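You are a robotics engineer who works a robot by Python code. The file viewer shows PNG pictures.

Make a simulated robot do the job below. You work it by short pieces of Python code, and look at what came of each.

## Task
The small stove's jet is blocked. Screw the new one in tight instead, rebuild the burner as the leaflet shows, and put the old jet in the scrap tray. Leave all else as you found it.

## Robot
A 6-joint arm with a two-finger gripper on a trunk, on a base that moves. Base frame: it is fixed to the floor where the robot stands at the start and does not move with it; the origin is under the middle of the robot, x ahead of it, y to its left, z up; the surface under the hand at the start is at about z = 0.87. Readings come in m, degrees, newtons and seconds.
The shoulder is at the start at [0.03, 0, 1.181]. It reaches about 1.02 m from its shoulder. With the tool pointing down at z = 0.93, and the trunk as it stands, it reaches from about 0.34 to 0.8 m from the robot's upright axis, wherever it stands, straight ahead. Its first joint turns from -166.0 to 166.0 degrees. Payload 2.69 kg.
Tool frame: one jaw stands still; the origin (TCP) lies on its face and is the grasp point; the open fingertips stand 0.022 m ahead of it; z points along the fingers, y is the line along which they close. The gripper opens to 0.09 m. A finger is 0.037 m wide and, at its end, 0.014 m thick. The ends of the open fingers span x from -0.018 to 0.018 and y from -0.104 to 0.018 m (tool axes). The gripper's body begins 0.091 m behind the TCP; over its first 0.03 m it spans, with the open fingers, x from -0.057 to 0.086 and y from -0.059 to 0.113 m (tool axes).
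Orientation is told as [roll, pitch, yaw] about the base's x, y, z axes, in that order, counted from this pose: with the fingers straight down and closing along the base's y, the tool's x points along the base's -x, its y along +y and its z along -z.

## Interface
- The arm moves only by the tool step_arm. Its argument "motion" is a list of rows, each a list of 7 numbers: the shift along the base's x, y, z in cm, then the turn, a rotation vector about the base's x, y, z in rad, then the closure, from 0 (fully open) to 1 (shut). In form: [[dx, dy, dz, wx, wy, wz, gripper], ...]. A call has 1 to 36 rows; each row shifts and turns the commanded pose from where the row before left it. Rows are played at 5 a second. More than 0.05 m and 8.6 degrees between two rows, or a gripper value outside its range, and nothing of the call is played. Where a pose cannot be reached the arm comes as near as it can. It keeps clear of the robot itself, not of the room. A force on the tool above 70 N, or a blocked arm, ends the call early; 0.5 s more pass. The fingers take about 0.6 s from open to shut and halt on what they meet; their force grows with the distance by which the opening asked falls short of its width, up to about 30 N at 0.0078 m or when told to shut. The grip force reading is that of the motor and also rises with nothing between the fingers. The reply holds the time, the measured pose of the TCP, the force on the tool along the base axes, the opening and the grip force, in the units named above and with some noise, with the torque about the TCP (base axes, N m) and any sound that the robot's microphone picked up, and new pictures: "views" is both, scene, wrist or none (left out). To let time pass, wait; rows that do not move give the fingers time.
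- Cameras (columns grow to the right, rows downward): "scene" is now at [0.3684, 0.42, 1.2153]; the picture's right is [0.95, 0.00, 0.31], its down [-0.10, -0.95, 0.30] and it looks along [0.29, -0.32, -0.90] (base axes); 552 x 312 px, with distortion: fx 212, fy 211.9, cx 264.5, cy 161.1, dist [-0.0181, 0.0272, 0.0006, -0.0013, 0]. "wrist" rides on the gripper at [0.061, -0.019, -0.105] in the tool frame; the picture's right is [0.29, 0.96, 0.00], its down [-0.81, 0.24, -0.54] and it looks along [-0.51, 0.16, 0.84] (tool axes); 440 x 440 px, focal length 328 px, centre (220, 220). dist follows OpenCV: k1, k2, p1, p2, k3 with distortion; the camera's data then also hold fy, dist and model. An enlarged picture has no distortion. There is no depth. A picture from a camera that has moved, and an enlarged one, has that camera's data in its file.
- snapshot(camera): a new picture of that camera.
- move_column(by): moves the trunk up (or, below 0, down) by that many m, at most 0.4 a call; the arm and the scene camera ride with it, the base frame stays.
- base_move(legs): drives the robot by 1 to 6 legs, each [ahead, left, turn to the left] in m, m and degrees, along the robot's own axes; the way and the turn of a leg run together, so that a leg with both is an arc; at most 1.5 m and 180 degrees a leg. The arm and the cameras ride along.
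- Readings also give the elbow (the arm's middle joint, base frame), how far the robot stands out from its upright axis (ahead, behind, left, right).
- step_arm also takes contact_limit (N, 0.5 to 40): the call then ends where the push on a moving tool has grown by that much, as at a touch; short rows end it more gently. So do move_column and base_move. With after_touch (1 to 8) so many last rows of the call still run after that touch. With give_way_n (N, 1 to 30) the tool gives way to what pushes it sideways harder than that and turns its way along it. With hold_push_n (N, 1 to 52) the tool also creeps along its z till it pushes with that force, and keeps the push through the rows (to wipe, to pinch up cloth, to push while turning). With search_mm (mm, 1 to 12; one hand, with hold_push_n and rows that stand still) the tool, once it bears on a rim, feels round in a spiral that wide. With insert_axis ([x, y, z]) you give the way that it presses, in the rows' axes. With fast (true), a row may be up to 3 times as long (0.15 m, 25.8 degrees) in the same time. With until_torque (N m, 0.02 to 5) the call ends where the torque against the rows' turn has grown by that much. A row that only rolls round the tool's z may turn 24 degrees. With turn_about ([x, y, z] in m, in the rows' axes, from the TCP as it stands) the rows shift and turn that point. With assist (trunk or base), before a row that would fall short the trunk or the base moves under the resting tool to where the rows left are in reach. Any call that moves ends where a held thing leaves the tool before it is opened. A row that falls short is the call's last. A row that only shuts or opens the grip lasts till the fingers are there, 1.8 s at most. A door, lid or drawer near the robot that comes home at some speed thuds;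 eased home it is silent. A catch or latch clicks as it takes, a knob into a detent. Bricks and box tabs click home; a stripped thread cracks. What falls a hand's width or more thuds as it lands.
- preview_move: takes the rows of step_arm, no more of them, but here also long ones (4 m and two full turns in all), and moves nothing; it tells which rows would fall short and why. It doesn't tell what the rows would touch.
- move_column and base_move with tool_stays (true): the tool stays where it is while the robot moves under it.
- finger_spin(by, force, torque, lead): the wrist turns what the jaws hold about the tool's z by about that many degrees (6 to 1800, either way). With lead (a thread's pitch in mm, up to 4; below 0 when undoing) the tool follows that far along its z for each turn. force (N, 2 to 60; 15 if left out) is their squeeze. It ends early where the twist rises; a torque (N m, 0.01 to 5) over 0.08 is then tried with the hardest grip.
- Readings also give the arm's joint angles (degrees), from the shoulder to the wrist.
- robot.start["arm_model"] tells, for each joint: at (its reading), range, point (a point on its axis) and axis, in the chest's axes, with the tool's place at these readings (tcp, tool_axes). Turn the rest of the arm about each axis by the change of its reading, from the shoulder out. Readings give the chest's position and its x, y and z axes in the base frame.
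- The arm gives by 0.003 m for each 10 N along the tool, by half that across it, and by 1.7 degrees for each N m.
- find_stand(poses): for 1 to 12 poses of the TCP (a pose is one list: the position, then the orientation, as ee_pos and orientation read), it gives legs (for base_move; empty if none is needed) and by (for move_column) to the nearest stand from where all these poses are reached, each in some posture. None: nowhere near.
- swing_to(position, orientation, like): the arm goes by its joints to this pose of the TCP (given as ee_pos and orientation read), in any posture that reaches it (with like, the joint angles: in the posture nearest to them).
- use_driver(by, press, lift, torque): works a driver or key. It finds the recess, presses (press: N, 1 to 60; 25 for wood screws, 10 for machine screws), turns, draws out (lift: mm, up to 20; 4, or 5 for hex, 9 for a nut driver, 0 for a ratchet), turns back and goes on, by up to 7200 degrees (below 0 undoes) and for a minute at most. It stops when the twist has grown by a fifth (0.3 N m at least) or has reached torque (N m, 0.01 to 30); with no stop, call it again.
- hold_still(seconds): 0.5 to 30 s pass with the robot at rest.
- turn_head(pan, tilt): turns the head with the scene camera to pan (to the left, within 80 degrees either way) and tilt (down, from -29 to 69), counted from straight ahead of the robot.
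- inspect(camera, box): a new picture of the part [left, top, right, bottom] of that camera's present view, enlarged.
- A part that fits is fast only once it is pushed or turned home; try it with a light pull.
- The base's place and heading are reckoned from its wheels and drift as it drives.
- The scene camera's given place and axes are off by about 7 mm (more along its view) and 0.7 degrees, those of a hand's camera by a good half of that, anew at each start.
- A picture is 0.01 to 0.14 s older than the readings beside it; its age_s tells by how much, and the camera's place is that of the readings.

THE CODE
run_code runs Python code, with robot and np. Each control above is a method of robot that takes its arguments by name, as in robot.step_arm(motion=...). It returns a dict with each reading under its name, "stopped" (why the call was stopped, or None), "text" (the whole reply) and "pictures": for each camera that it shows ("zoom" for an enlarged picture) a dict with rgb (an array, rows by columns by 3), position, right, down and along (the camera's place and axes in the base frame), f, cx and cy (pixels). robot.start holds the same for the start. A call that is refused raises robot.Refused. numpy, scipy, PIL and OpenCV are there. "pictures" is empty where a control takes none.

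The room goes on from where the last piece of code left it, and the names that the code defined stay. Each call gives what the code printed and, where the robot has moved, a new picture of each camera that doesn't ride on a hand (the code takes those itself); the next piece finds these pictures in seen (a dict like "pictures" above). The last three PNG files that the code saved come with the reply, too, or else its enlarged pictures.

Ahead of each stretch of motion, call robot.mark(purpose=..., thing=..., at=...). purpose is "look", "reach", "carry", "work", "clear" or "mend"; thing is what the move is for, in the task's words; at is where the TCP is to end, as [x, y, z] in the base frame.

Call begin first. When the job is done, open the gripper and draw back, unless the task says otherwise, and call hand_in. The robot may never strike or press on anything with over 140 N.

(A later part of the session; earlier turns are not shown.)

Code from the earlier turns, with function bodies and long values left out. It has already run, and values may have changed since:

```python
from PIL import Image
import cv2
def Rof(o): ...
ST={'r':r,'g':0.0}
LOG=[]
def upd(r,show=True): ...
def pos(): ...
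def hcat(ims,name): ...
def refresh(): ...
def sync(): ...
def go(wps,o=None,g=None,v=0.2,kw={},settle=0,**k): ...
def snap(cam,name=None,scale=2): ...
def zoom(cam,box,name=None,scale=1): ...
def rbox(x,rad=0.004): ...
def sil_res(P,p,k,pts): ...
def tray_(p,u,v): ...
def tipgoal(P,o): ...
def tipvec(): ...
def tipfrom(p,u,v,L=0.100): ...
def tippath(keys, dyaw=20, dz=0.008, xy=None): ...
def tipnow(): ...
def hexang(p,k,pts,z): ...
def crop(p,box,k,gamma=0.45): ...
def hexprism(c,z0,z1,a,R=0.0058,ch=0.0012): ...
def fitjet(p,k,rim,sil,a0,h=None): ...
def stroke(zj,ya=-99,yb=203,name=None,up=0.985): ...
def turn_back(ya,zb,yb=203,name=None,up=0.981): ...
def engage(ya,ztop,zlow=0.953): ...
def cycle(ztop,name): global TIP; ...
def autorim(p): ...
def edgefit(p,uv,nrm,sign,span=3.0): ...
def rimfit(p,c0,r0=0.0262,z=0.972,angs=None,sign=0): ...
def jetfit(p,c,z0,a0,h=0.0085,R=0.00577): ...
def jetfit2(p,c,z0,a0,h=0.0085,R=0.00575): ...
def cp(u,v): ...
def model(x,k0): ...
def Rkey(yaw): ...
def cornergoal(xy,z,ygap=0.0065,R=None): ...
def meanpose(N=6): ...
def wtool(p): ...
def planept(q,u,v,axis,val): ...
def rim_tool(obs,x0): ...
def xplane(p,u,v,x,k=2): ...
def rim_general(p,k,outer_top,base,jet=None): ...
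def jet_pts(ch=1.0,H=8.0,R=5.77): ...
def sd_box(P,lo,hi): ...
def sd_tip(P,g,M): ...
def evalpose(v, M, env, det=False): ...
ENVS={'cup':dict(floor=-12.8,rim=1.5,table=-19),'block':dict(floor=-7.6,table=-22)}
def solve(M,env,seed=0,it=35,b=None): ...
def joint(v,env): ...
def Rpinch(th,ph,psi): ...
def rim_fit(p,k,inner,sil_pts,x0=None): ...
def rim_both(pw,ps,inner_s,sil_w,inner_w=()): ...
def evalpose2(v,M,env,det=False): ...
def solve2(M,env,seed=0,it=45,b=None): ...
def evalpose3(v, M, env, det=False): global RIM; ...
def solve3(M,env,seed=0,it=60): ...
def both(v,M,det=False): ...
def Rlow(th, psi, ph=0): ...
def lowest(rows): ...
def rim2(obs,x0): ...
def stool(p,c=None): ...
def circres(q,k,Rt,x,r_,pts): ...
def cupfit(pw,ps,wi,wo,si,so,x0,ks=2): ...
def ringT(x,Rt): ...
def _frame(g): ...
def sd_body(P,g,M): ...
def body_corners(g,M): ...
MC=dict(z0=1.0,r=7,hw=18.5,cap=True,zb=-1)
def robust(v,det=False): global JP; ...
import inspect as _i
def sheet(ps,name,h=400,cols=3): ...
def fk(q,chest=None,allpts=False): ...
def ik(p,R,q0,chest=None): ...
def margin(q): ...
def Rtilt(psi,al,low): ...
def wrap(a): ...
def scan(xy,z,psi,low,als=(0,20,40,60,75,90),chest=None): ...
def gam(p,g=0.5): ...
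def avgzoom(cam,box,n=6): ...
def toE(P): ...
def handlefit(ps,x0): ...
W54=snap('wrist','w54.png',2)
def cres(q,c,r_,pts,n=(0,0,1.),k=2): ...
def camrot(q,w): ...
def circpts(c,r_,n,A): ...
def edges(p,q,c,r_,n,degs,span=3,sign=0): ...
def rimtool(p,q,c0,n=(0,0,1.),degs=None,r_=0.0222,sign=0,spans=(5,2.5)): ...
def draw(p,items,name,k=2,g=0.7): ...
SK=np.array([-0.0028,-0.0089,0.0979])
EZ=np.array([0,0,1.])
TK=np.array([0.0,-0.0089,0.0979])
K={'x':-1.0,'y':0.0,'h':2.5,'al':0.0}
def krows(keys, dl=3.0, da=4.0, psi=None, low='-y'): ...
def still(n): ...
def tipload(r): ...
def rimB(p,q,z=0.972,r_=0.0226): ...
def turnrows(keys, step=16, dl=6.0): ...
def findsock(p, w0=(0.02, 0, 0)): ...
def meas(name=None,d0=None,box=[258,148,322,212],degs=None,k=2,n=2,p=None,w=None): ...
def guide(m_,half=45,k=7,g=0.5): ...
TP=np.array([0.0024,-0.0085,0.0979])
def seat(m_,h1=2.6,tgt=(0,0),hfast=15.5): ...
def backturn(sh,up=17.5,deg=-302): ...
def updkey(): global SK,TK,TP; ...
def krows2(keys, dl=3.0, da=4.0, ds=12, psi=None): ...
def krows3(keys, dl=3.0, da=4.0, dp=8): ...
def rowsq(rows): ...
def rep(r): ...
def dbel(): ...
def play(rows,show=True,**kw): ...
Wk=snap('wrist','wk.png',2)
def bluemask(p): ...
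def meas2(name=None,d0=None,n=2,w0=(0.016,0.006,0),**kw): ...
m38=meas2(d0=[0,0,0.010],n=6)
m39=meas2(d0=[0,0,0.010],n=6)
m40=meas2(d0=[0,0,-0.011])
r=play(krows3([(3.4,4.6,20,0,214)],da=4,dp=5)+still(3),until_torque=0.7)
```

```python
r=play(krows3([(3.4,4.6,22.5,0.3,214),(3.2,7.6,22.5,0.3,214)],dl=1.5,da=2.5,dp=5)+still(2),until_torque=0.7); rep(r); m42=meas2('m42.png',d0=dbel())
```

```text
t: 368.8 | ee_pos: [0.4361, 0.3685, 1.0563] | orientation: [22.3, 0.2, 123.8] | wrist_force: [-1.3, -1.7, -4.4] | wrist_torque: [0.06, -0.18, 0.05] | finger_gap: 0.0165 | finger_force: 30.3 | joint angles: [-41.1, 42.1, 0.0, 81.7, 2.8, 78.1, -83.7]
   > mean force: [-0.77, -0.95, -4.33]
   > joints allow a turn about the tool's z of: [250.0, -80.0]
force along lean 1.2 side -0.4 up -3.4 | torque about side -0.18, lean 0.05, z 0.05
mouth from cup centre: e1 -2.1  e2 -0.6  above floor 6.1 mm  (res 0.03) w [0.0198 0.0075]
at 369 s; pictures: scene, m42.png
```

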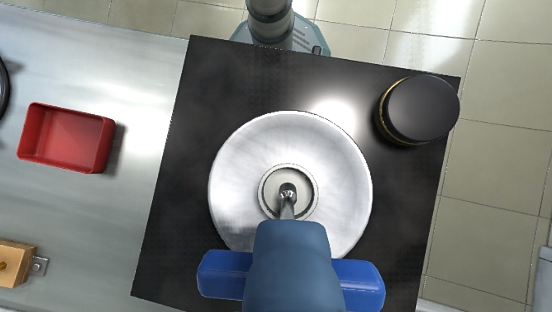

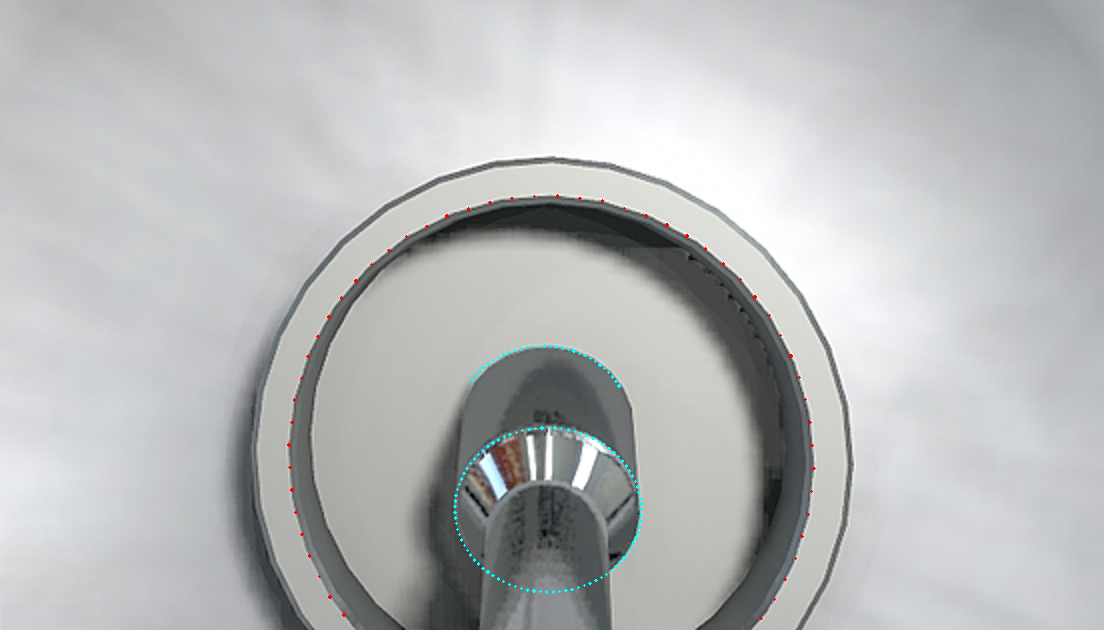

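```python
r=play(krows3([(2.8,9.1,22.5,0.3,220),(2.8,9.8,22.5,0.3,244)],dl=1.5,da=2.5,dp=5)+still(2),until_torque=0.7); rep(r); m43=meas2('m43.png',d0=dbel()-0.003*EZ)
```

```text
t: 370.7 | ee_pos: [0.4274, 0.3775, 1.0591] | orientation: [22.4, -0.5, 153.8] | wrist_force: [1.3, 1.1, -1.6] | wrist_torque: [0.24, -0.17, -0.02] | finger_gap: 0.0172 | finger_force: 29.2 | joint angles: [-46.3, 41.4, 0.0, 82.6, -6.4, 77.6, -105.0]
   > mean force: [0.85, 1.18, -0.93]
   > joints allow a turn about the tool's z of: [270.0, -60.0]
force along lean -1.4 side -0.2 up -0.0 | torque about side -0.29, lean 0.05, z -0.02
mouth from cup centre: e1 -0.9  e2 -1.4  above floor 9.6 mm  (res 0.02) w [0.0207 0.0075]
at 371 s; pictures: scene, m43.png
```

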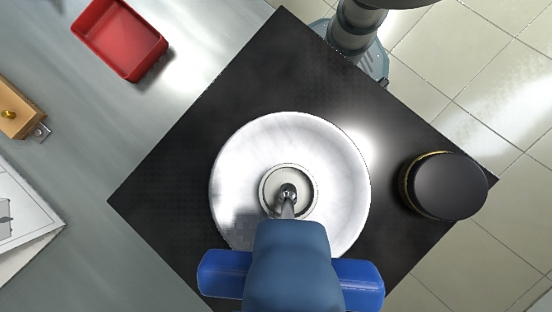

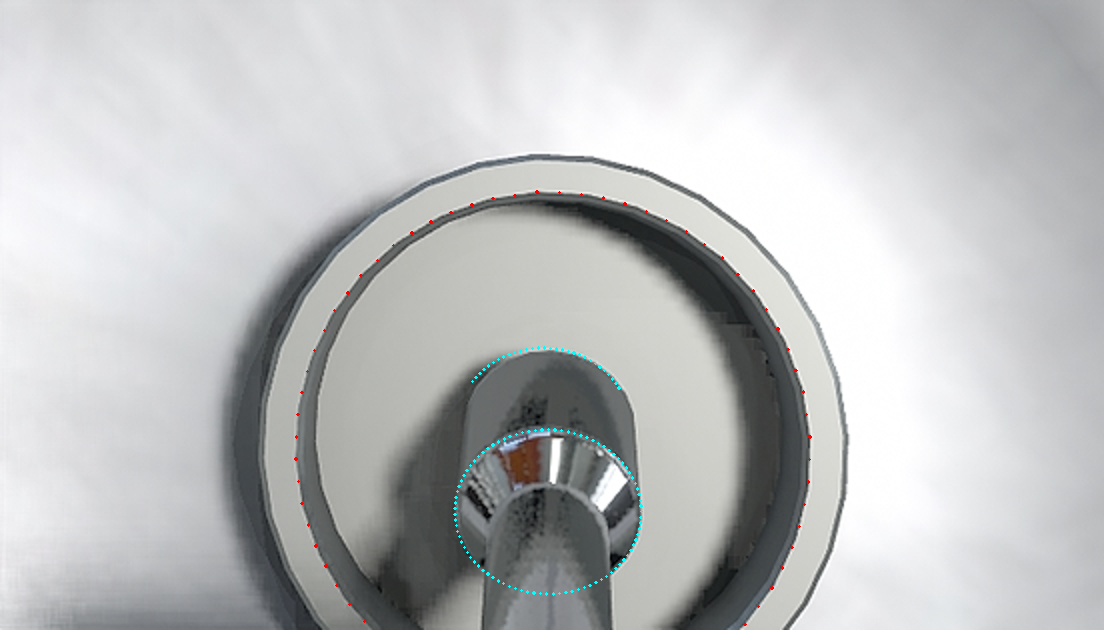

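```python
def couple(r):
    mf=[l for l in r['text'].split('\n') if l.startswith('mean force')]; F=np.array(eval(mf[0].split(':')[1]))+[0,0,0.85]
    R=Rof(r['orientation']); s=np.array([np.cos(np.radians(K['psi'])),np.sin(np.radians(K['psi'])),0]); t=np.cross(s,EZ)
    return np.array(r['wrist_torque'])@t, (np.array(r['wrist_torque'])-np.cross(R@(TK-[0,0,0.004]),F))@t
for i in range(2):
    r=play(krows3([(2.8,K['h']+2,22.5,0.3,K['psi']+12)],dl=1.5,da=2.5,dp=6)+still(2),until_torque=0.7,show=False); rep(r); print('couple',couple(r))
    m44=meas2('m44.png',d0=dbel())
    if abs(couple(r)[0])<0.1: break
print(r['joint angles'])
```

```text
force along lean -2.0 side -0.7 up 0.1 | torque about side -0.19, lean 0.07, z 0.02
couple (np.float64(-0.19156168198288287), np.float64(-0.013305592947804097))
mouth from cup centre: e1 -0.4  e2 -1.2  above floor 11.7 mm  (res 0.03) w [0.0216 0.0075]
force along lean -2.6 side -1.1 up -0.4 | torque about side -0.25, lean 0.03, z 0.02
couple (np.float64(-0.251243686622874), np.float64(-0.0003718733202139585))
mouth from cup centre: e1 -0.2  e2 -1.2  above floor 13.4 mm  (res 0.03) w [0.0221 0.0085]
[-50.5, 38.2, 0.0, 88.0, -13.9, 72.5, -121.0]
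at 373 s; pictures: scene, m44.png
```

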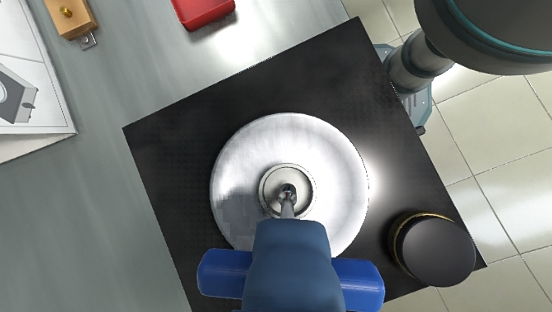

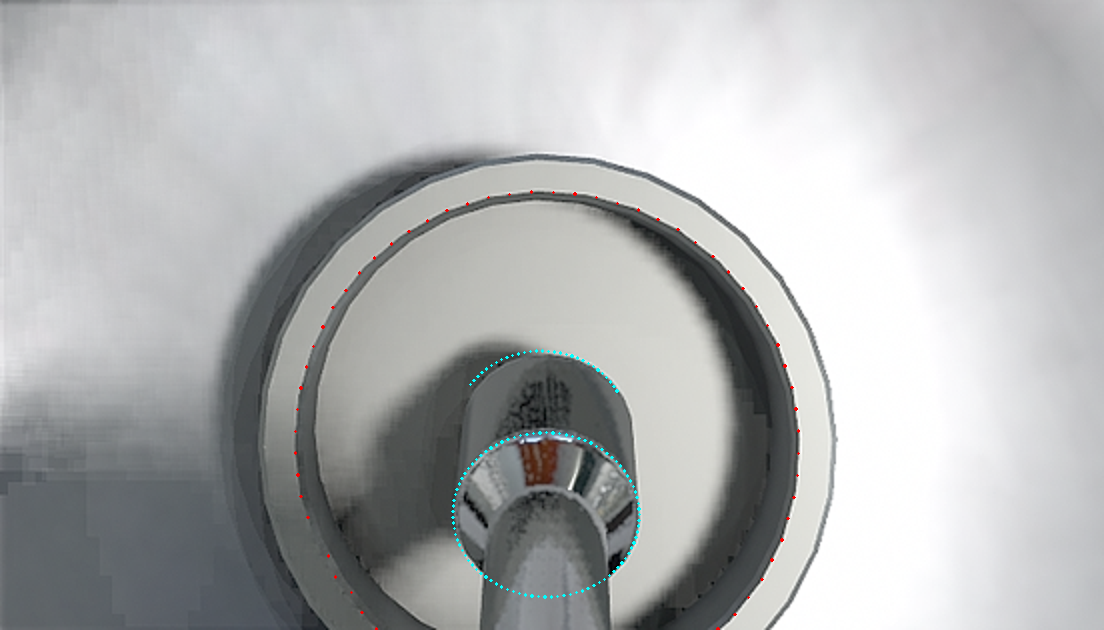

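```python
r=play(krows3([(3.0,K['h']-2.3,2,0.3,K['psi'])],dl=1.5,da=5,dp=6)+still(2),show=False); rep(r); print(couple(r),r['joint angles'])
m45=meas2('m45.png',d0=[0,0,-0.003],n=6); guide(m45,g=0.4).save('c1.png')
```

```text
force along lean -1.4 side -0.2 up -0.1 | torque about side -0.11, lean 0.02, z 0.00
(np.float64(-0.11063098090615055), np.float64(0.023591976192831578)) [-42.6, 26.5, 0.0, 105.5, -1.7, 49.7, -134.1]
mouth from cup centre: e1 -0.5  e2 -3.4  above floor 14.0 mm  (res 0.15) w [0.0207 0.0085]
at 374 s; pictures: scene, m45.png, c1.png
```

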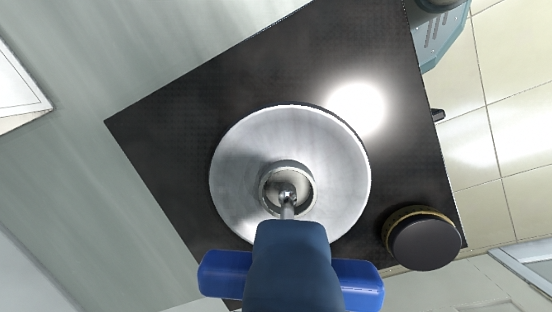

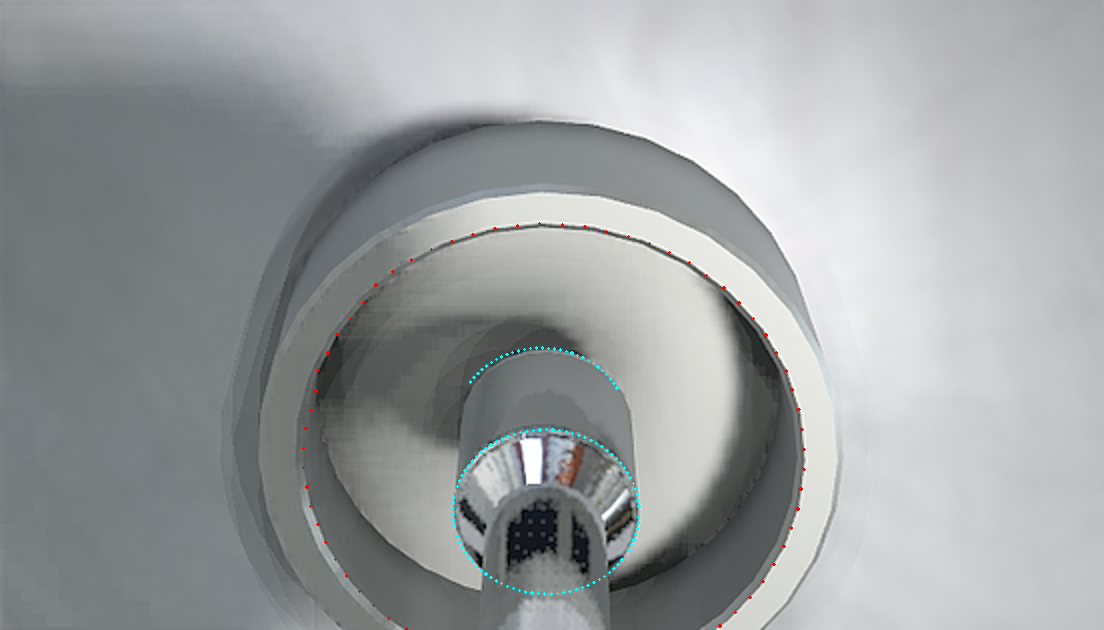

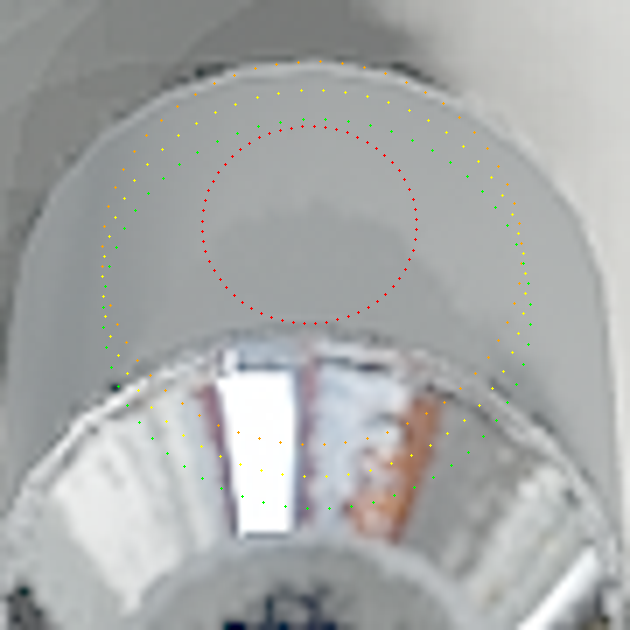

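```python
robot.mark(purpose='work',thing='old jet: unscrew, turn back for the next stroke',at=[0.415,0.362,1.078])
r=play(krows3([(0.6,K['h'],0,0.3,K['psi']),(0.6,22,0,0.3,K['psi'])],dl=4,da=5)+still(1),show=False); m46=meas2(d0=[0,0,0.009],n=4)
r=play(turnrows([(-11,[0,0,0]),(-158,[0,0,0]),(-11,[0,0,0])],step=23)+still(1),fast=True); m47=meas2(d0=[0,0,0.009],n=4)
hcat([guide(m46,g=0.4),guide(m47)],'c1.png')
```

```text
mouth from cup centre: e1 -0.7  e2 -2.0  above floor 25.7 mm  (res 0.14) w [0.0202 0.0085]
t: 377.6 | ee_pos: [0.4173, 0.3611, 1.0763] | orientation: [0.1, -0.4, -1.9] | wrist_force: [0.1, 0.4, -1.2] | wrist_torque: [0.01, -0.03, 0.02] | finger_gap: 0.0172 | finger_force: 29.6 | joint angles: [-43.3, 26.0, 0.0, 104.3, -0.4, 49.3, 45.5]
   > joints allow a turn about the tool's z of: [120.0, -210.0]
mouth from cup centre: e1 0.5  e2 -1.2  above floor 22.3 mm  (res 0.05) w [0.0206 0.0028]
at 378 s; pictures: scene, c1.png
```

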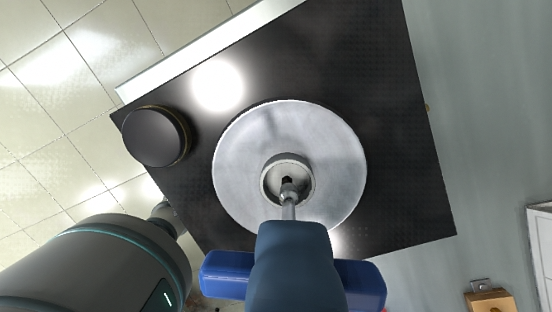

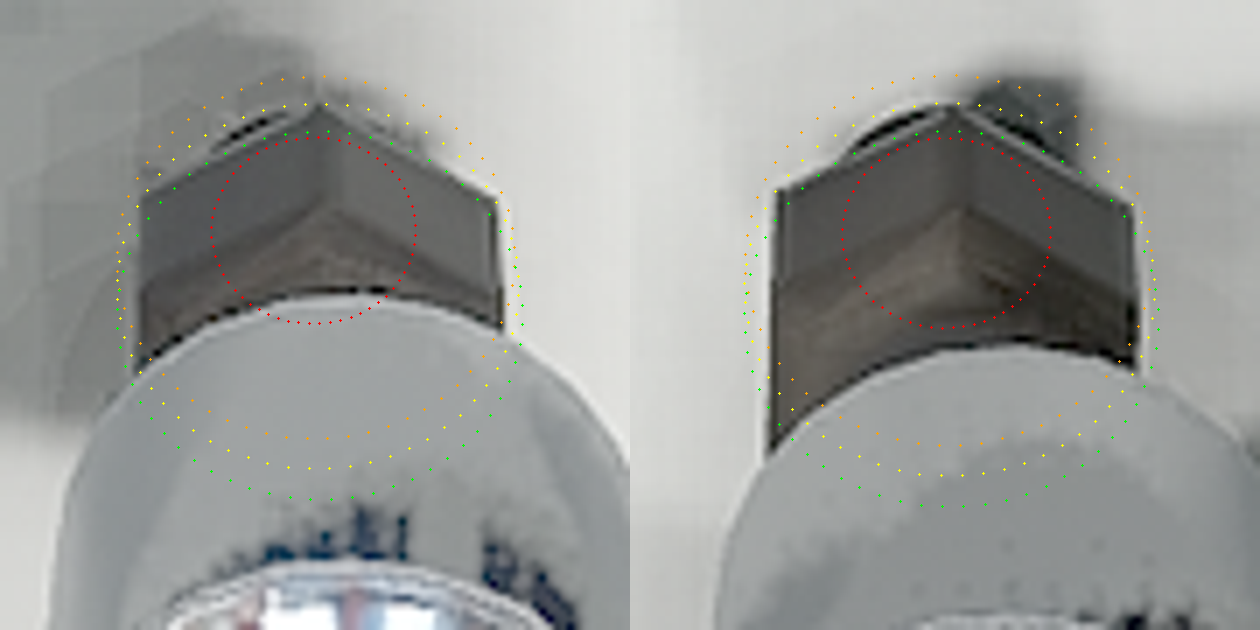

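```python
r=seat(m47,h1=4.2,hfast=15.5,tgt=(0,0)); m48=meas2(d0=[0,0,-0.010]); print(pos())
assert m48['d'][2]*1000+14<6.5
robot.mark(purpose='work',thing='old jet: unscrew under a light pull',at=[0.39,0.39,1.05])
d=m48['d']-0.0005*Rof(m48['o'])[:,1]; s_=np.array([np.cos(np.radians(88)),np.sin(np.radians(88)),0])
K.update(x=d@s_*1000,y=d@np.cross(s_,EZ)*1000,h=d[2]*1000+14,al=0,psi=88,sp=0)
r=play(krows3([(-0.5,4.2,-3,0,103),(-3.2,5.2,-21,0,128)],da=4,dp=7.5)+still(2),until_torque=0.7); rep(r); print(couple(r)); m49=meas2('m49.png',d0=[0,0,-0.009],n=3)
```

```text
seat: went down 9.7 of 11.3 [-0.3, 0.6, -0.6] tip side load (e1,e2,z) 0.1 0.4 -0.0 None
mouth from cup centre: e1 0.4  e2 0.6  above floor 3.4 mm  (res 0.06) w [0.0178 0.0027]
[0.4137 0.3628 1.059 ]
t: 381.2 | ee_pos: [0.3914, 0.3853, 1.0506] | orientation: [-20.5, -0.2, 38.2] | wrist_force: [2.1, 2.4, 0.7] | wrist_torque: [0.31, -0.01, 0.1] | finger_gap: 0.0166 | finger_force: 30.2 | joint angles: [-55.6, 31.3, 0.0, 102.6, -24.2, 54.6, 33.1]
   > mean force: [1.02, 1.21, 0.5]
   > joints allow a turn about the tool's z of: [140.0, -200.0]
force along lean 0.3 side 1.5 up 1.4 | torque about side 0.24, lean -0.20, z 0.10
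(np.float64(0.23812671886482725), np.float64(0.26585172090658465))
mouth from cup centre: e1 -0.3  e2 0.8  above floor 6.5 mm  (res 0.06) w [0.0118 0.0059]
at 381 s; pictures: scene, m49.png
```

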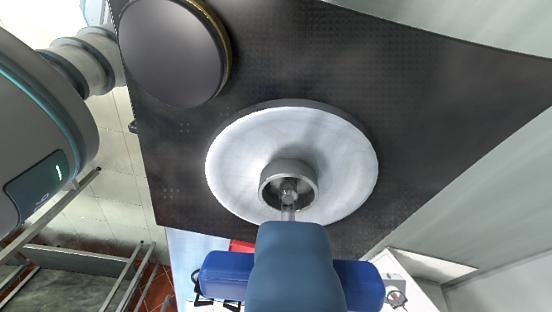

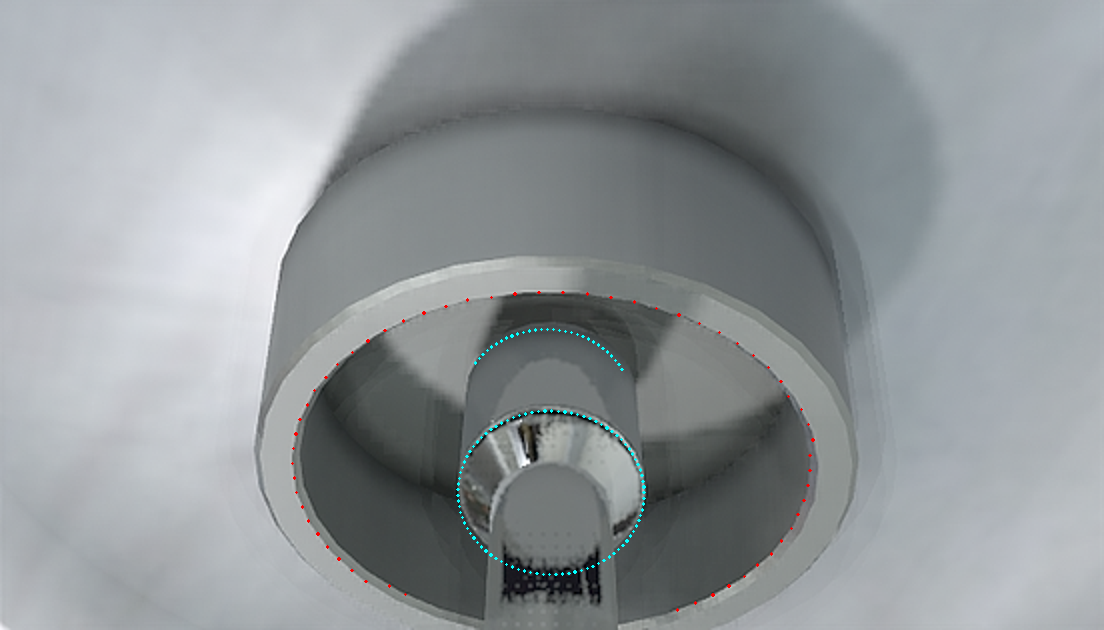

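```python
ims=[]
def stepk(dx=0,dh=0,da=0,dy=0,dp=0,n=2,**kw):
    r=play(krows3([(K['x']+dx,K['h']+dh,K['al']+da,K['y']+dy,K['psi']+dp)],dl=1.5,da=2.5,dp=6)+still(n),show=False,**kw); rep(r); print('   couple %.2f'%couple(r)[1],'tcp z',r['ee_pos'][2],r['stopped'])
    p=avgzoom('scene',[262,160,316,191],3); p['r']=r; ims.append(p); return p
stepk(dh=3.0,dy=1.0)
stepk(dp=12)
stepk(dh=2.0,dp=12)
sheet([gam(p,0.55) for p in ims],'sheet1.png',h=440,cols=2); m50=meas2(d0=[0,0,-0.005])
```

```text
force along lean -0.8 side 0.5 up -5.1 | torque about side 0.28, lean -0.03, z 0.03
   couple 0.14 tcp z 1.0514 None
force along lean -0.3 side -1.3 up -3.3 | torque about side 0.29, lean 0.14, z -0.12
   couple 0.18 tcp z 1.0521 None
force along lean 0.0 side -0.4 up 0.6 | torque about side 0.08, lean -0.04, z 0.01
   couple 0.10 tcp z 1.0561 None
mouth from cup centre: e1 -1.1  e2 1.4  above floor 11.2 mm  (res 0.05) w [0.0063 0.0115]
at 384 s; pictures: scene, sheet1.png
```

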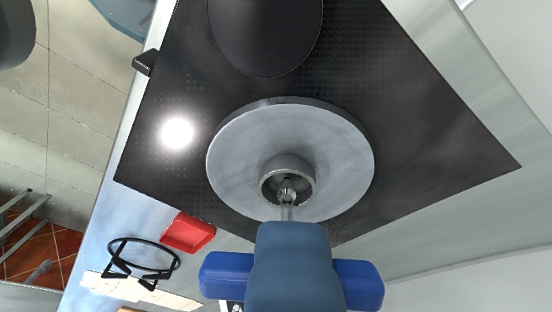

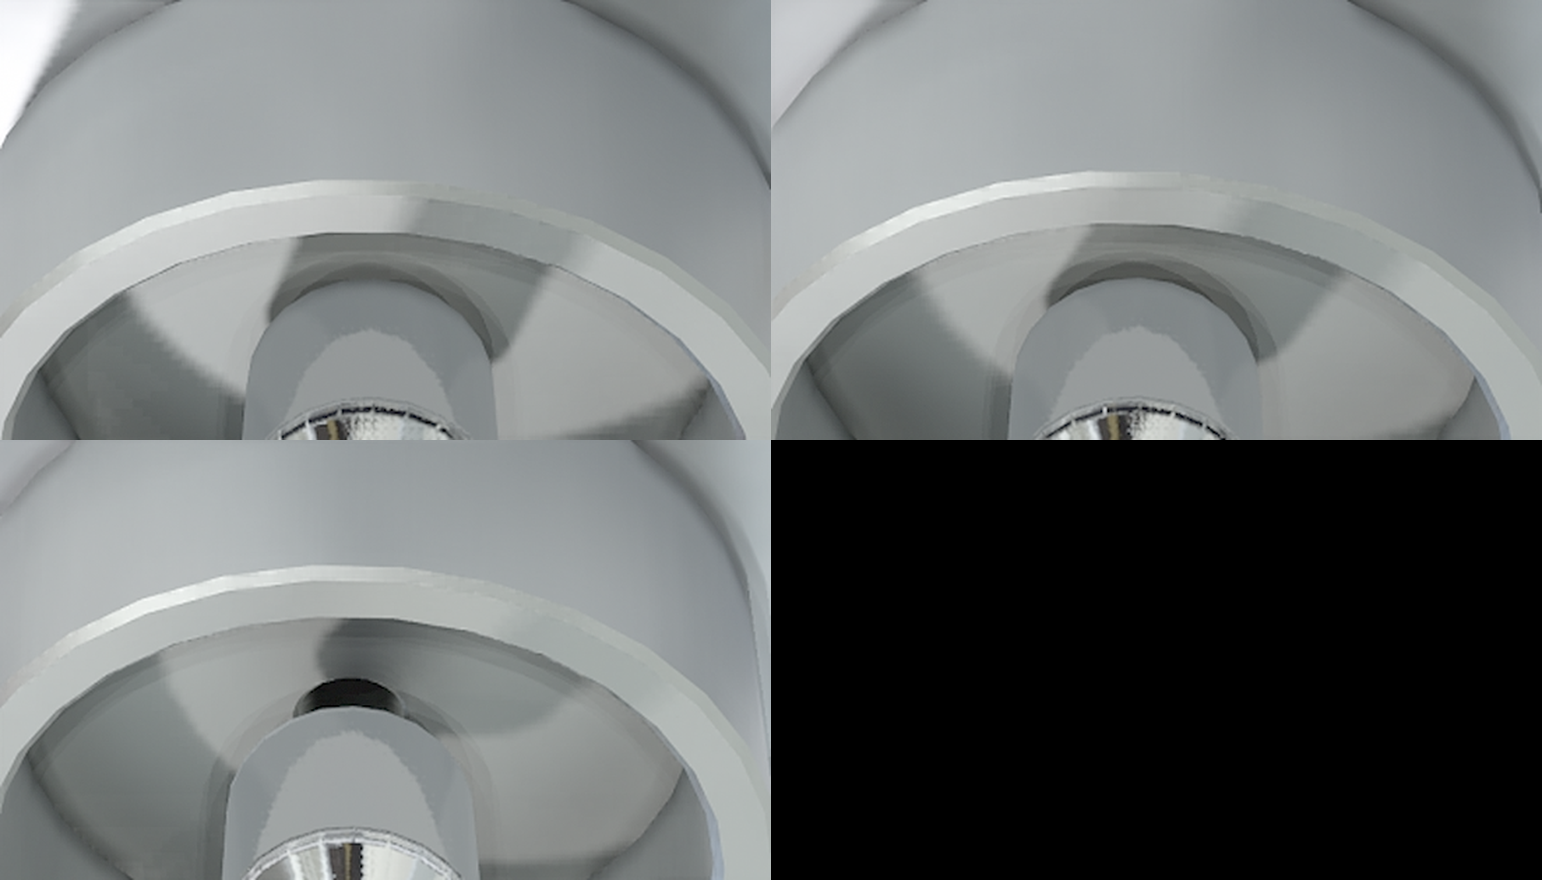

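```python
p=avgzoom('scene',[270,166,306,186],8); crop(p,[130,40,400,260],4,0.4).save('c1.png'); print(p['f'])
```

```text
3242.1
at 384 s; pictures: c1.png
```

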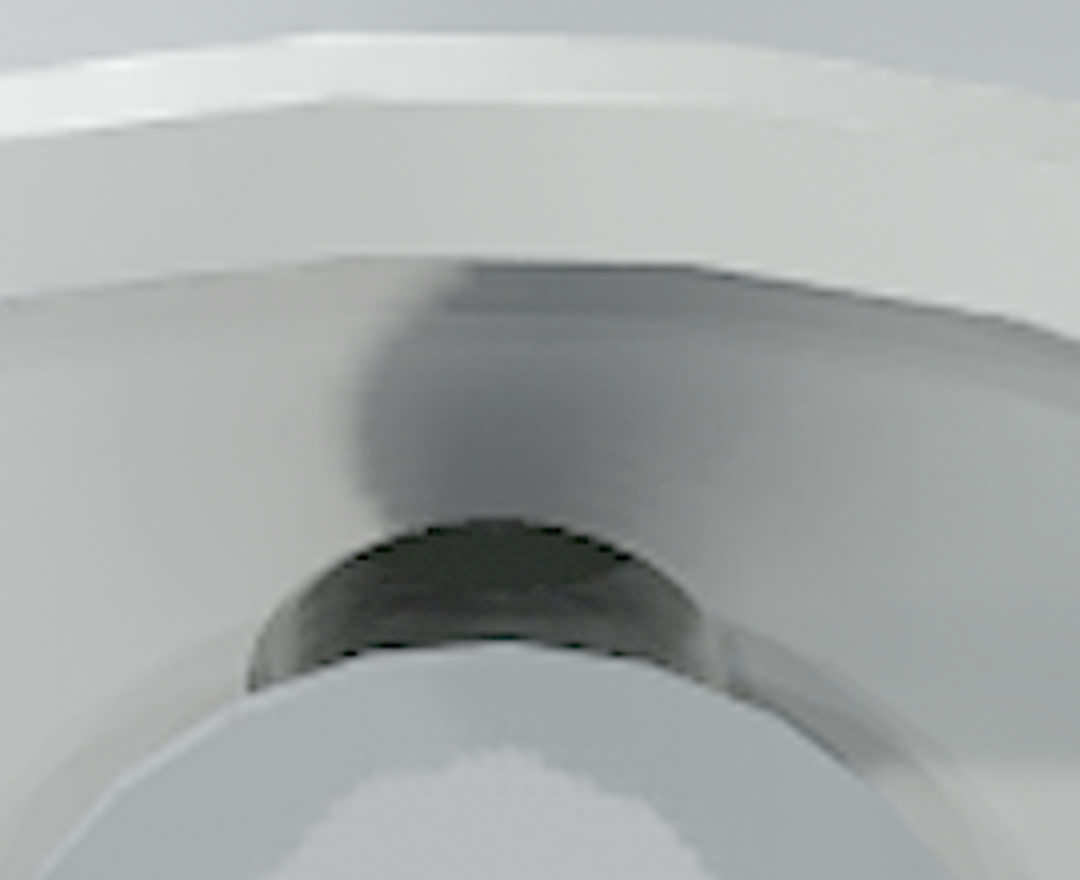

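```python
for i in range(3):
    r=robot.hold_still(seconds=0.5); upd(r,False); print(r['wrist_force'],r['wrist_torque'],[l for l in r['text'].split('\n') if 'mean' in l]); rep(r)
p=avgzoom('scene',[270,166,306,186],4); crop(p,[130,40,400,260],3,0.4).save('c1.png')
```

```text
[-0.8, 1.2, 1.2] [0.11, 0.04, 0.05] ['mean force: [-0.59, 0.94, 0.68]']
force along lean 1.0 side 0.6 up 1.6 | torque about side 0.09, lean -0.08, z 0.05
[0.2, 0.0, 1.2] [0.09, 0.02, 0.04] ['mean force: [-0.81, 0.98, 0.78]']
force along lean 1.2 side 0.5 up 1.7 | torque about side 0.06, lean -0.07, z 0.04
[0.2, 0.7, 1.4] [0.1, 0.02, 0.03] ['mean force: [-0.49, 1.37, 0.94]']
force along lean 1.1 side 1.0 up 1.8 | torque about side 0.06, lean -0.08, z 0.03
at 386 s; pictures: scene, c1.png
```

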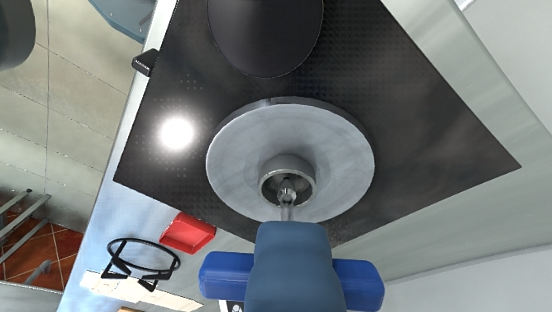

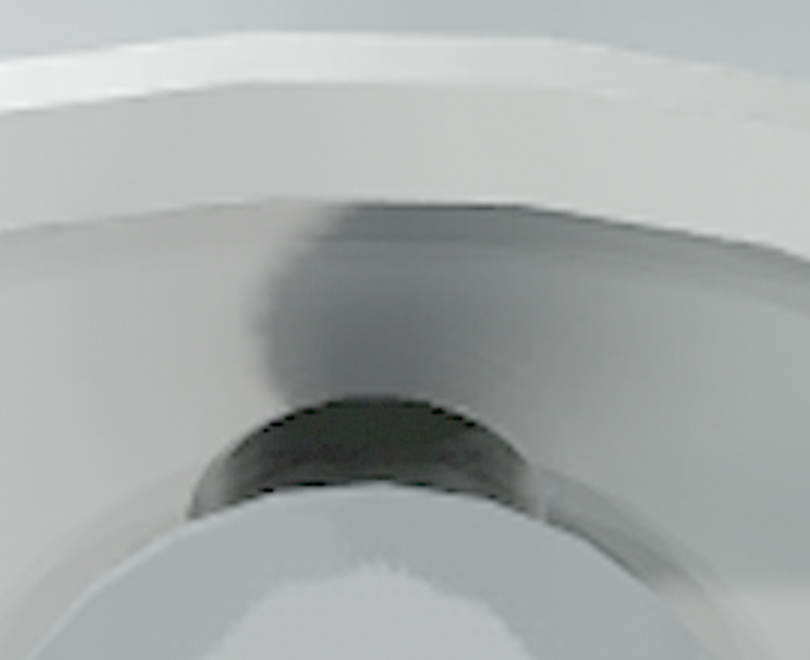

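```python
for i,l in enumerate(LOG[:74]):
    ls=l.split('\n')
    if i>=54: print(i,[x.split(':',1)[1] for x in ls if x.startswith(('t:','ee_pos','orientation','wrist_force','finger_gap','finger_force'))],[x for x in ls if x.startswith('stopped')])
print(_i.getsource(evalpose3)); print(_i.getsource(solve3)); print(MC); print(type(ENVS), {k:np.shape(v) for k,v in ENVS.items()} if isinstance(ENVS,dict) else np.shape(ENVS))
```

```text
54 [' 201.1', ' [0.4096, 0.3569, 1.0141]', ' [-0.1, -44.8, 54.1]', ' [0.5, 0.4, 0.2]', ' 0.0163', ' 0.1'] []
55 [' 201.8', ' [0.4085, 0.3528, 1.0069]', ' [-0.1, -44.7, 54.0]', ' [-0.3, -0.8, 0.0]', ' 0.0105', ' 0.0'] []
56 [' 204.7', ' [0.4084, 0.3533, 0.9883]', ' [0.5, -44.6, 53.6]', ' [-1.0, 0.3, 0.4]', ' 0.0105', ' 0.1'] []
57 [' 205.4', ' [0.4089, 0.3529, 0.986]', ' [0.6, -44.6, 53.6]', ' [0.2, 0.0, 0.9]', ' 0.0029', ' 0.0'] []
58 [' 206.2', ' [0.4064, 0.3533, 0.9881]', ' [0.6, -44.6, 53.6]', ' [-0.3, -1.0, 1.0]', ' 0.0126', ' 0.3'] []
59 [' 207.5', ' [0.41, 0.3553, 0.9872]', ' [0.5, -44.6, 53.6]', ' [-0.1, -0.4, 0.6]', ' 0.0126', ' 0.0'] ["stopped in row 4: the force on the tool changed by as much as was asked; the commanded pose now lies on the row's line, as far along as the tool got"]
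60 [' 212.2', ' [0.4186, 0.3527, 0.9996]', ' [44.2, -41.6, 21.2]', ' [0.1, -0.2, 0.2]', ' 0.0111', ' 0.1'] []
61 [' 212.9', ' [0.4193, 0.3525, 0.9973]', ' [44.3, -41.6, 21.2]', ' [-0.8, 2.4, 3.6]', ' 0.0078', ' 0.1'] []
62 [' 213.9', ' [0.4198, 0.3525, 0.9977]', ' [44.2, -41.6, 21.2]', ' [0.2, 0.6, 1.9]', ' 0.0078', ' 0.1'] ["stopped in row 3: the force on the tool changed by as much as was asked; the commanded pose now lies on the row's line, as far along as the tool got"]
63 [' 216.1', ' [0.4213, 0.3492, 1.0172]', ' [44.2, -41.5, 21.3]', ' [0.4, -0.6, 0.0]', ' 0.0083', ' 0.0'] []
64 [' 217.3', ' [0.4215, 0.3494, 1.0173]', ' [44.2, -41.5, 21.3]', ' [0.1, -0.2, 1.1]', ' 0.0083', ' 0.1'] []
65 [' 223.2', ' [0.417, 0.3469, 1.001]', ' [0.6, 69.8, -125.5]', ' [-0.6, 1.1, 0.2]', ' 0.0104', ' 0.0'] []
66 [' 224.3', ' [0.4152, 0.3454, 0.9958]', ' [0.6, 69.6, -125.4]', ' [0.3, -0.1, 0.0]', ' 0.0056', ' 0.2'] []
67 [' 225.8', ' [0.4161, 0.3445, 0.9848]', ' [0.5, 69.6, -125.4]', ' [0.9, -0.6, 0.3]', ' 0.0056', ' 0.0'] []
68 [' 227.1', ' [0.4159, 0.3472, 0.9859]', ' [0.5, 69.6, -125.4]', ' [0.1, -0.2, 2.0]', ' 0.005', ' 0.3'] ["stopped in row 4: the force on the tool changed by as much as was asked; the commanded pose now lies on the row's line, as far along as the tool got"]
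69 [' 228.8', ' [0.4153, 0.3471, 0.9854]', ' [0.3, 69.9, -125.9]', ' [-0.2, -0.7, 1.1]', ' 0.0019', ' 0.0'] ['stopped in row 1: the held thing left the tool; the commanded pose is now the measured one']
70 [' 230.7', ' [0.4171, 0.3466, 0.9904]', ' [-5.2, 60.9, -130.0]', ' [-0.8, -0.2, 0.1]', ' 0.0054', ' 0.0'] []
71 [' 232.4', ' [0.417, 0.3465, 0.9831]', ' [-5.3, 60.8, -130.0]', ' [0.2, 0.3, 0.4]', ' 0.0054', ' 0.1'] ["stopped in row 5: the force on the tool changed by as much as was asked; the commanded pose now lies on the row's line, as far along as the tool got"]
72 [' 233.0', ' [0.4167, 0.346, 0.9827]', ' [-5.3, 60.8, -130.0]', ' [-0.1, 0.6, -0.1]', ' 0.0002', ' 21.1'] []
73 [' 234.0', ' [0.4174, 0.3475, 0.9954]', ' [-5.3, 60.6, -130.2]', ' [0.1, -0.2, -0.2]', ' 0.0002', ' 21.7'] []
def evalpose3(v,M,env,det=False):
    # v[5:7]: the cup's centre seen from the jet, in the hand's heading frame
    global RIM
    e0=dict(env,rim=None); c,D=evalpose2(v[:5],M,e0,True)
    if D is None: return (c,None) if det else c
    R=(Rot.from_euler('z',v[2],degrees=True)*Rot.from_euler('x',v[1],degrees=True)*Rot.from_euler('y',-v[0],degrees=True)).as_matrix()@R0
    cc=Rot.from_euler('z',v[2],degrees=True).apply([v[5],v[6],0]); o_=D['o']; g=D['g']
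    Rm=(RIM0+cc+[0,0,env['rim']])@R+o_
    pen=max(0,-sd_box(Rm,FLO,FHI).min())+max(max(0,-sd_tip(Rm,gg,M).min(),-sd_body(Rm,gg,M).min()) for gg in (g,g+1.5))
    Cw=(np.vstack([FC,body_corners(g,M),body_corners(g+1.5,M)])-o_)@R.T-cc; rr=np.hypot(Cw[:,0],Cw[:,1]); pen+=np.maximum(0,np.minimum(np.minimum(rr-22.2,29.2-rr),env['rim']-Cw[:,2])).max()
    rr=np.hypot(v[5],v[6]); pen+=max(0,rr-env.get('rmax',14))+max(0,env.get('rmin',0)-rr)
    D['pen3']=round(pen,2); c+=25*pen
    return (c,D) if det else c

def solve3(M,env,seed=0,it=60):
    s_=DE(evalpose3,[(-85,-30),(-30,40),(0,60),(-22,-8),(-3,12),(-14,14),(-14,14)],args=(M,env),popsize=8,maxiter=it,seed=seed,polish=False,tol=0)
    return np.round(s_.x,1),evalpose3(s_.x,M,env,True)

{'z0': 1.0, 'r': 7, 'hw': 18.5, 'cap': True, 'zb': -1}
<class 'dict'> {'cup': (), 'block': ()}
at 386 s; pictures: none, as the robot has not moved
```

```python
K0=dict(K); rows=krows3([(-1.0,9.5,-8,1.0,152),(-1.0,4.8,-8,1.0,152),(-3.0,5.2,-22,1.0,158),(-3.0,5.2,-22,1.0,310)],dl=2.5,da=4.5,dp=10); Q_=rowsq(rows); print(Q_[::3].round(),Q_[-1].round()); K.update(K0)
r=play(krows3([(-1.0,9.5,-8,1.3,152),(-1.0,4.8,-8,1.3,152)],dl=2.5,da=4.5)+still(2),contact_limit=7); rep(r)
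assert not r['stopped']
r=play(krows3([(-3.0,5.2,-22,1.3,158)],dl=2.5,da=4.5)+still(2),until_torque=0.7); rep(r); print(couple(r)); m51=meas2('m51.png',d0=[0,0,-0.008])
```

```text
[[ -54.   25.    0.  111.  -24.   44.    9.]
 [ -48.   25.    0.  109.  -11.   44.   -6.]
 [ -53.   25.    0.  112.  -22.   42.    4.]
 [ -56.   23.    0.  119.  -36.   36.    8.]
 [ -51.   17.    0.  127.  -36.   20.  -23.]
 [ -42.   16.    0.  130.    7.   12.  -99.]
 [ -33.   18.    0.  126.   38.   23. -163.]
 [ -29.   24.    0.  117.   35.   39. -190.]
 [ -28.   30.    0.  105.   27.   53. -209.]] [ -28.   30.    0.  105.   27.   53. -209.]
t: 387.7 | ee_pos: [0.3961, 0.365, 1.0585] | orientation: [-8.2, -0.2, 62.1] | wrist_force: [1.4, 0.2, 0.4] | wrist_torque: [-0.03, -0.17, 0.02] | finger_gap: 0.0166 | finger_force: 30.0 | joint angles: [-48.6, 25.4, 0.0, 109.3, -11.7, 43.6, -5.1]
   > mean force: [1.11, 0.05, 0.64]
   > joints allow a turn about the tool's z of: [170.0, -160.0]
force along lean -1.0 side 0.6 up 1.5 | torque about side -0.16, lean -0.05, z 0.02
t: 389.0 | ee_pos: [0.3771, 0.3707, 1.0503] | orientation: [-21.6, -0.5, 68.1] | wrist_force: [1.3, 1.2, 0.6] | wrist_torque: [0.09, 0.08, 0.01] | finger_gap: 0.0166 | finger_force: 30.7 | joint angles: [-56.7, 24.7, 0.0, 114.9, -33.7, 40.5, 14.6]
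   > mean force: [1.1, -0.2, 0.65]
   > joints allow a turn about the tool's z of: [150.0, -180.0]
force along lean -1.1 side 0.2 up 1.6 | torque about side 0.11, lean -0.05, z 0.01
(np.float64(0.10788930177277509), np.float64(0.26364416700953924))
mouth from cup centre: e1 -2.5  e2 1.9  above floor 8.6 mm  (res 0.12) w [0.0095 0.0111]
at 389 s; pictures: scene, m51.png
```

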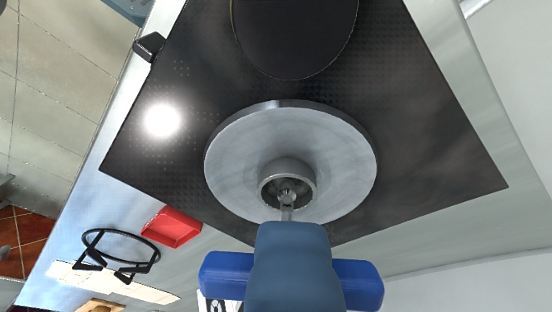

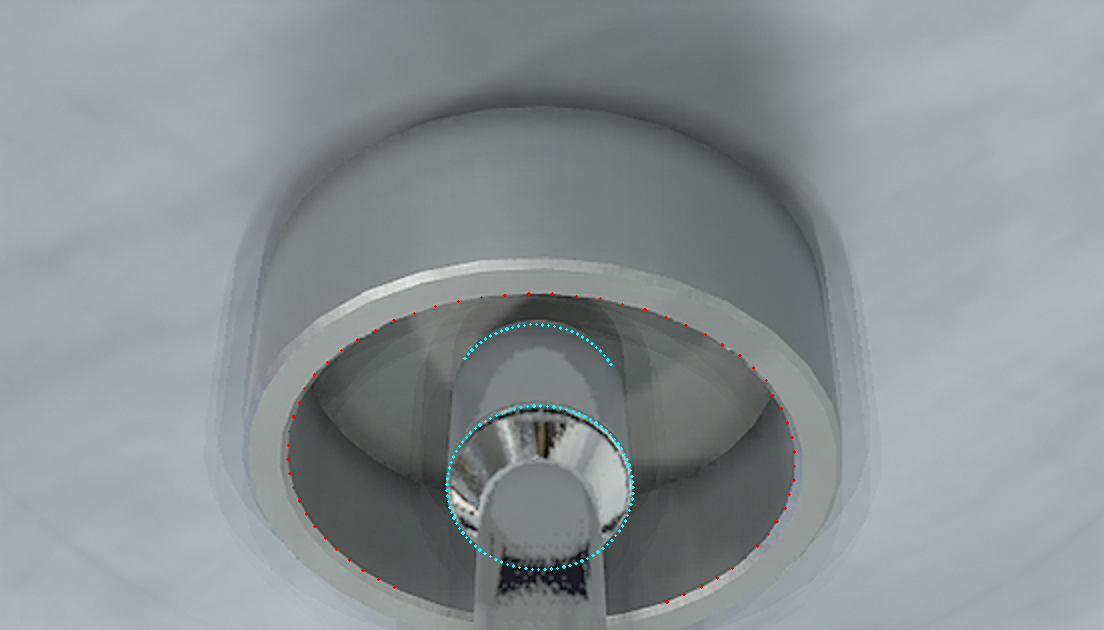

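```python
def loads(r):
    mf=[l for l in r['text'].split('\n') if l.startswith('mean force')]; F=(2*np.array(eval(mf[0].split(':')[1]))+np.array(r['wrist_force']))/3+[0,0,0.85]
    s=np.array([np.cos(np.radians(K['psi'])),np.sin(np.radians(K['psi'])),0]); return F@s,F@np.cross(s,EZ),F[2]
ims=[]; p=stepk(dh=2.2,dx=-0.2)
for i in range(6):
    fa,fs,fz=loads(p['r'])
    p=stepk(dh=np.clip((2.5+fz)*0.35,-0.5,1.0)+0.15,dx=np.clip(0.4*fa,-0.6,0.6),dy=np.clip(0.5*fs,-0.7,0.7),dp=12); print('   ',{k:round(float(v),1) for k,v in K.items()},p['r']['joint angles'])
    if couple(p['r'])[1]<0.06: break
sheet([gam(p,0.55) for p in ims],'sheet1.png',h=290,cols=3)
```

```text
force along lean -0.9 side -0.4 up -4.4 | torque about side 0.19, lean 0.03, z -0.02
   couple 0.08 tcp z 1.0522 None
force along lean -0.8 side -1.2 up -4.1 | torque about side 0.27, lean 0.05, z -0.02
   couple 0.15 tcp z 1.0508 None
    {'x': -3.6, 'y': 1.0, 'h': 7.1, 'al': -22.0, 'sp': 0.0, 'psi': 170.0} [-55.8, 22.2, 0.0, 119.2, -35.9, 34.8, 5.1]
force along lean 1.6 side 0.5 up 0.2 | torque about side 0.34, lean -0.03, z 0.01
   couple 0.21 tcp z 1.0512 None
    {'x': -3.9, 'y': 0.5, 'h': 6.7, 'al': -22.0, 'sp': 0.0, 'psi': 182.0} [-53.9, 19.8, 0.0, 123.2, -37.4, 28.3, -6.0]
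force along lean -0.0 side -0.8 up -1.9 | torque about side 0.26, lean 0.05, z -0.04
   couple 0.18 tcp z 1.0517 None
    {'x': -3.3, 'y': 0.8, 'h': 7.7, 'al': -22.0, 'sp': 0.0, 'psi': 194.0} [-51.6, 17.9, 0.0, 126.3, -36.3, 22.5, -20.1]
force along lean -0.2 side 1.4 up -2.2 | torque about side 0.27, lean -0.12, z 0.04
   couple 0.19 tcp z 1.0515 None
    {'x': -3.3, 'y': 0.3, 'h': 8.0, 'al': -22.0, 'sp': 0.0, 'psi': 206.0} [-48.2, 16.4, 0.0, 128.7, -28.6, 16.7, -41.6]
force along lean -0.2 side 0.9 up -3.1 | torque about side 0.33, lean -0.03, z 0.03
   couple 0.21 tcp z 1.0519 None
    {'x': -3.5, 'y': 1.0, 'h': 8.3, 'al': -22.0, 'sp': 0.0, 'psi': 218.0} [-44.5, 15.7, 0.0, 129.8, -9.5, 13.3, -74.7]
force along lean -0.7 side 1.7 up -4.7 | torque about side 0.25, lean -0.18, z 0.08
   couple 0.10 tcp z 1.0526 None
    {'x': -3.3, 'y': 1.3, 'h': 8.3, 'al': -22.0, 'sp': 0.0, 'psi': 230.0} [-40.4, 15.6, 0.0, 129.9, 17.5, 13.8, -116.1]
at 396 s; pictures: scene, sheet1.png
```

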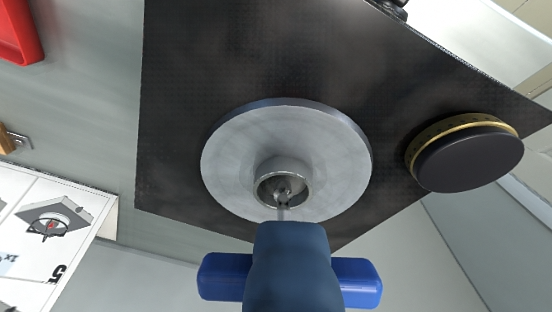

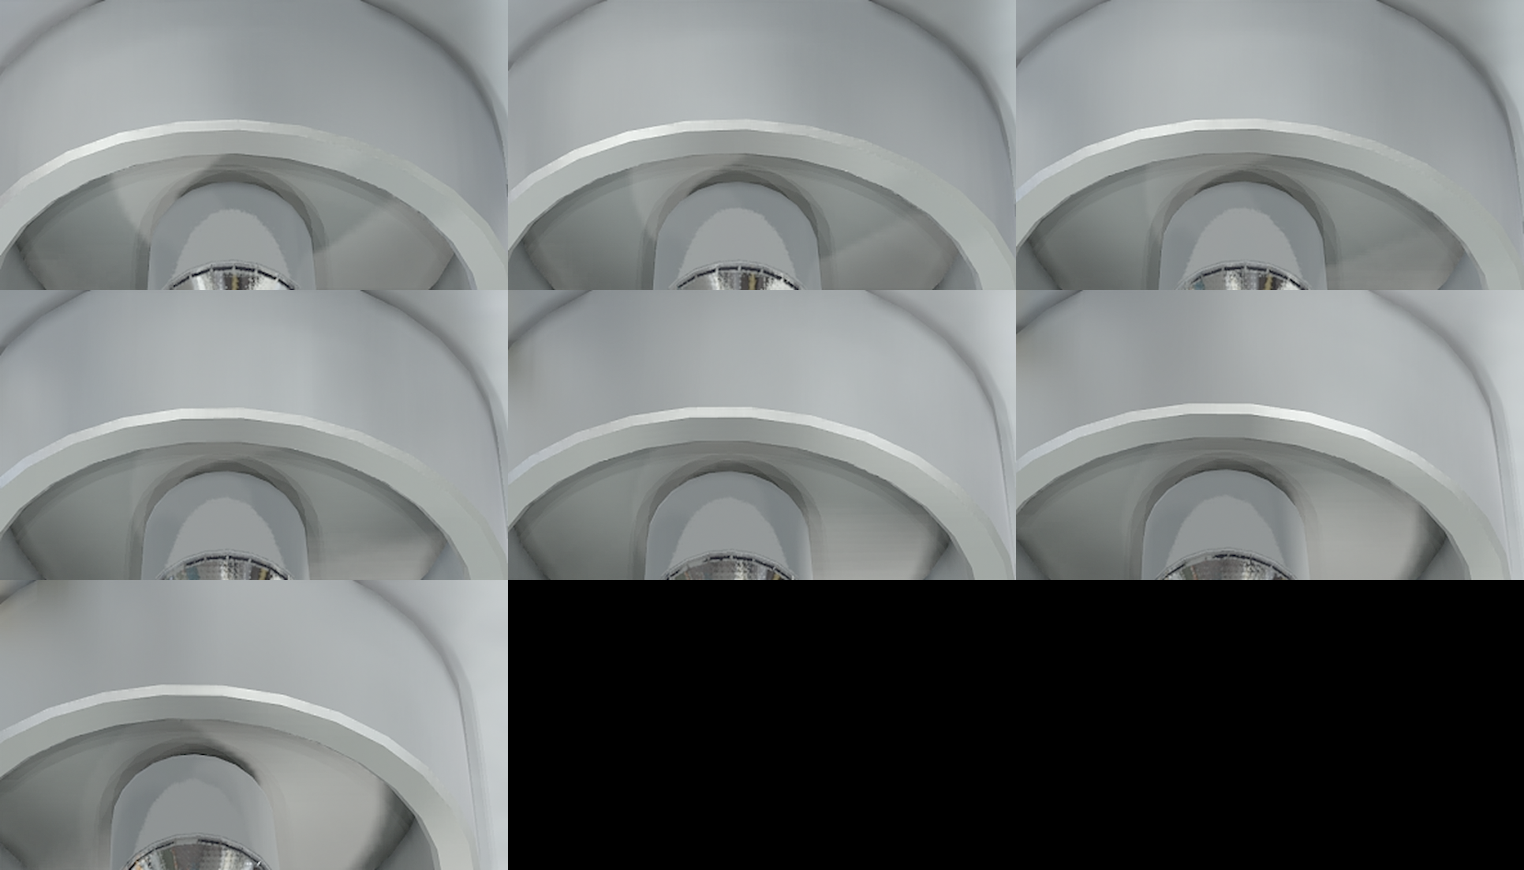

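```python
K0=dict(K); rows=krows3([(-3.9,6.8,-27,2.0,230),(-3.9,12,-27,2.0,230)],dl=2.5,da=1.3,dp=10); Q_=rowsq(rows); print(Q_.round()); K.update(K0)
print(robot.preview_move(motion=rows)['text'])
```

```text
[[ -40.   15.    0.  131.   22.   12. -120.]
 [ -40.   15.    0.  132.   28.   10. -127.]
 [ -40.   15.    0.  133.   37.    8. -136.]
 [ -40.   15.    0.  135.   50.    7. -149.]
 [ -40.   15.    0.  135.   48.    7. -147.]
 [ -40.   14.    0.  135.   46.    7. -145.]
 [ -40.   14.    0.  134.   45.    7. -144.]]
every row is in reach
at 396 s; pictures: scene
```

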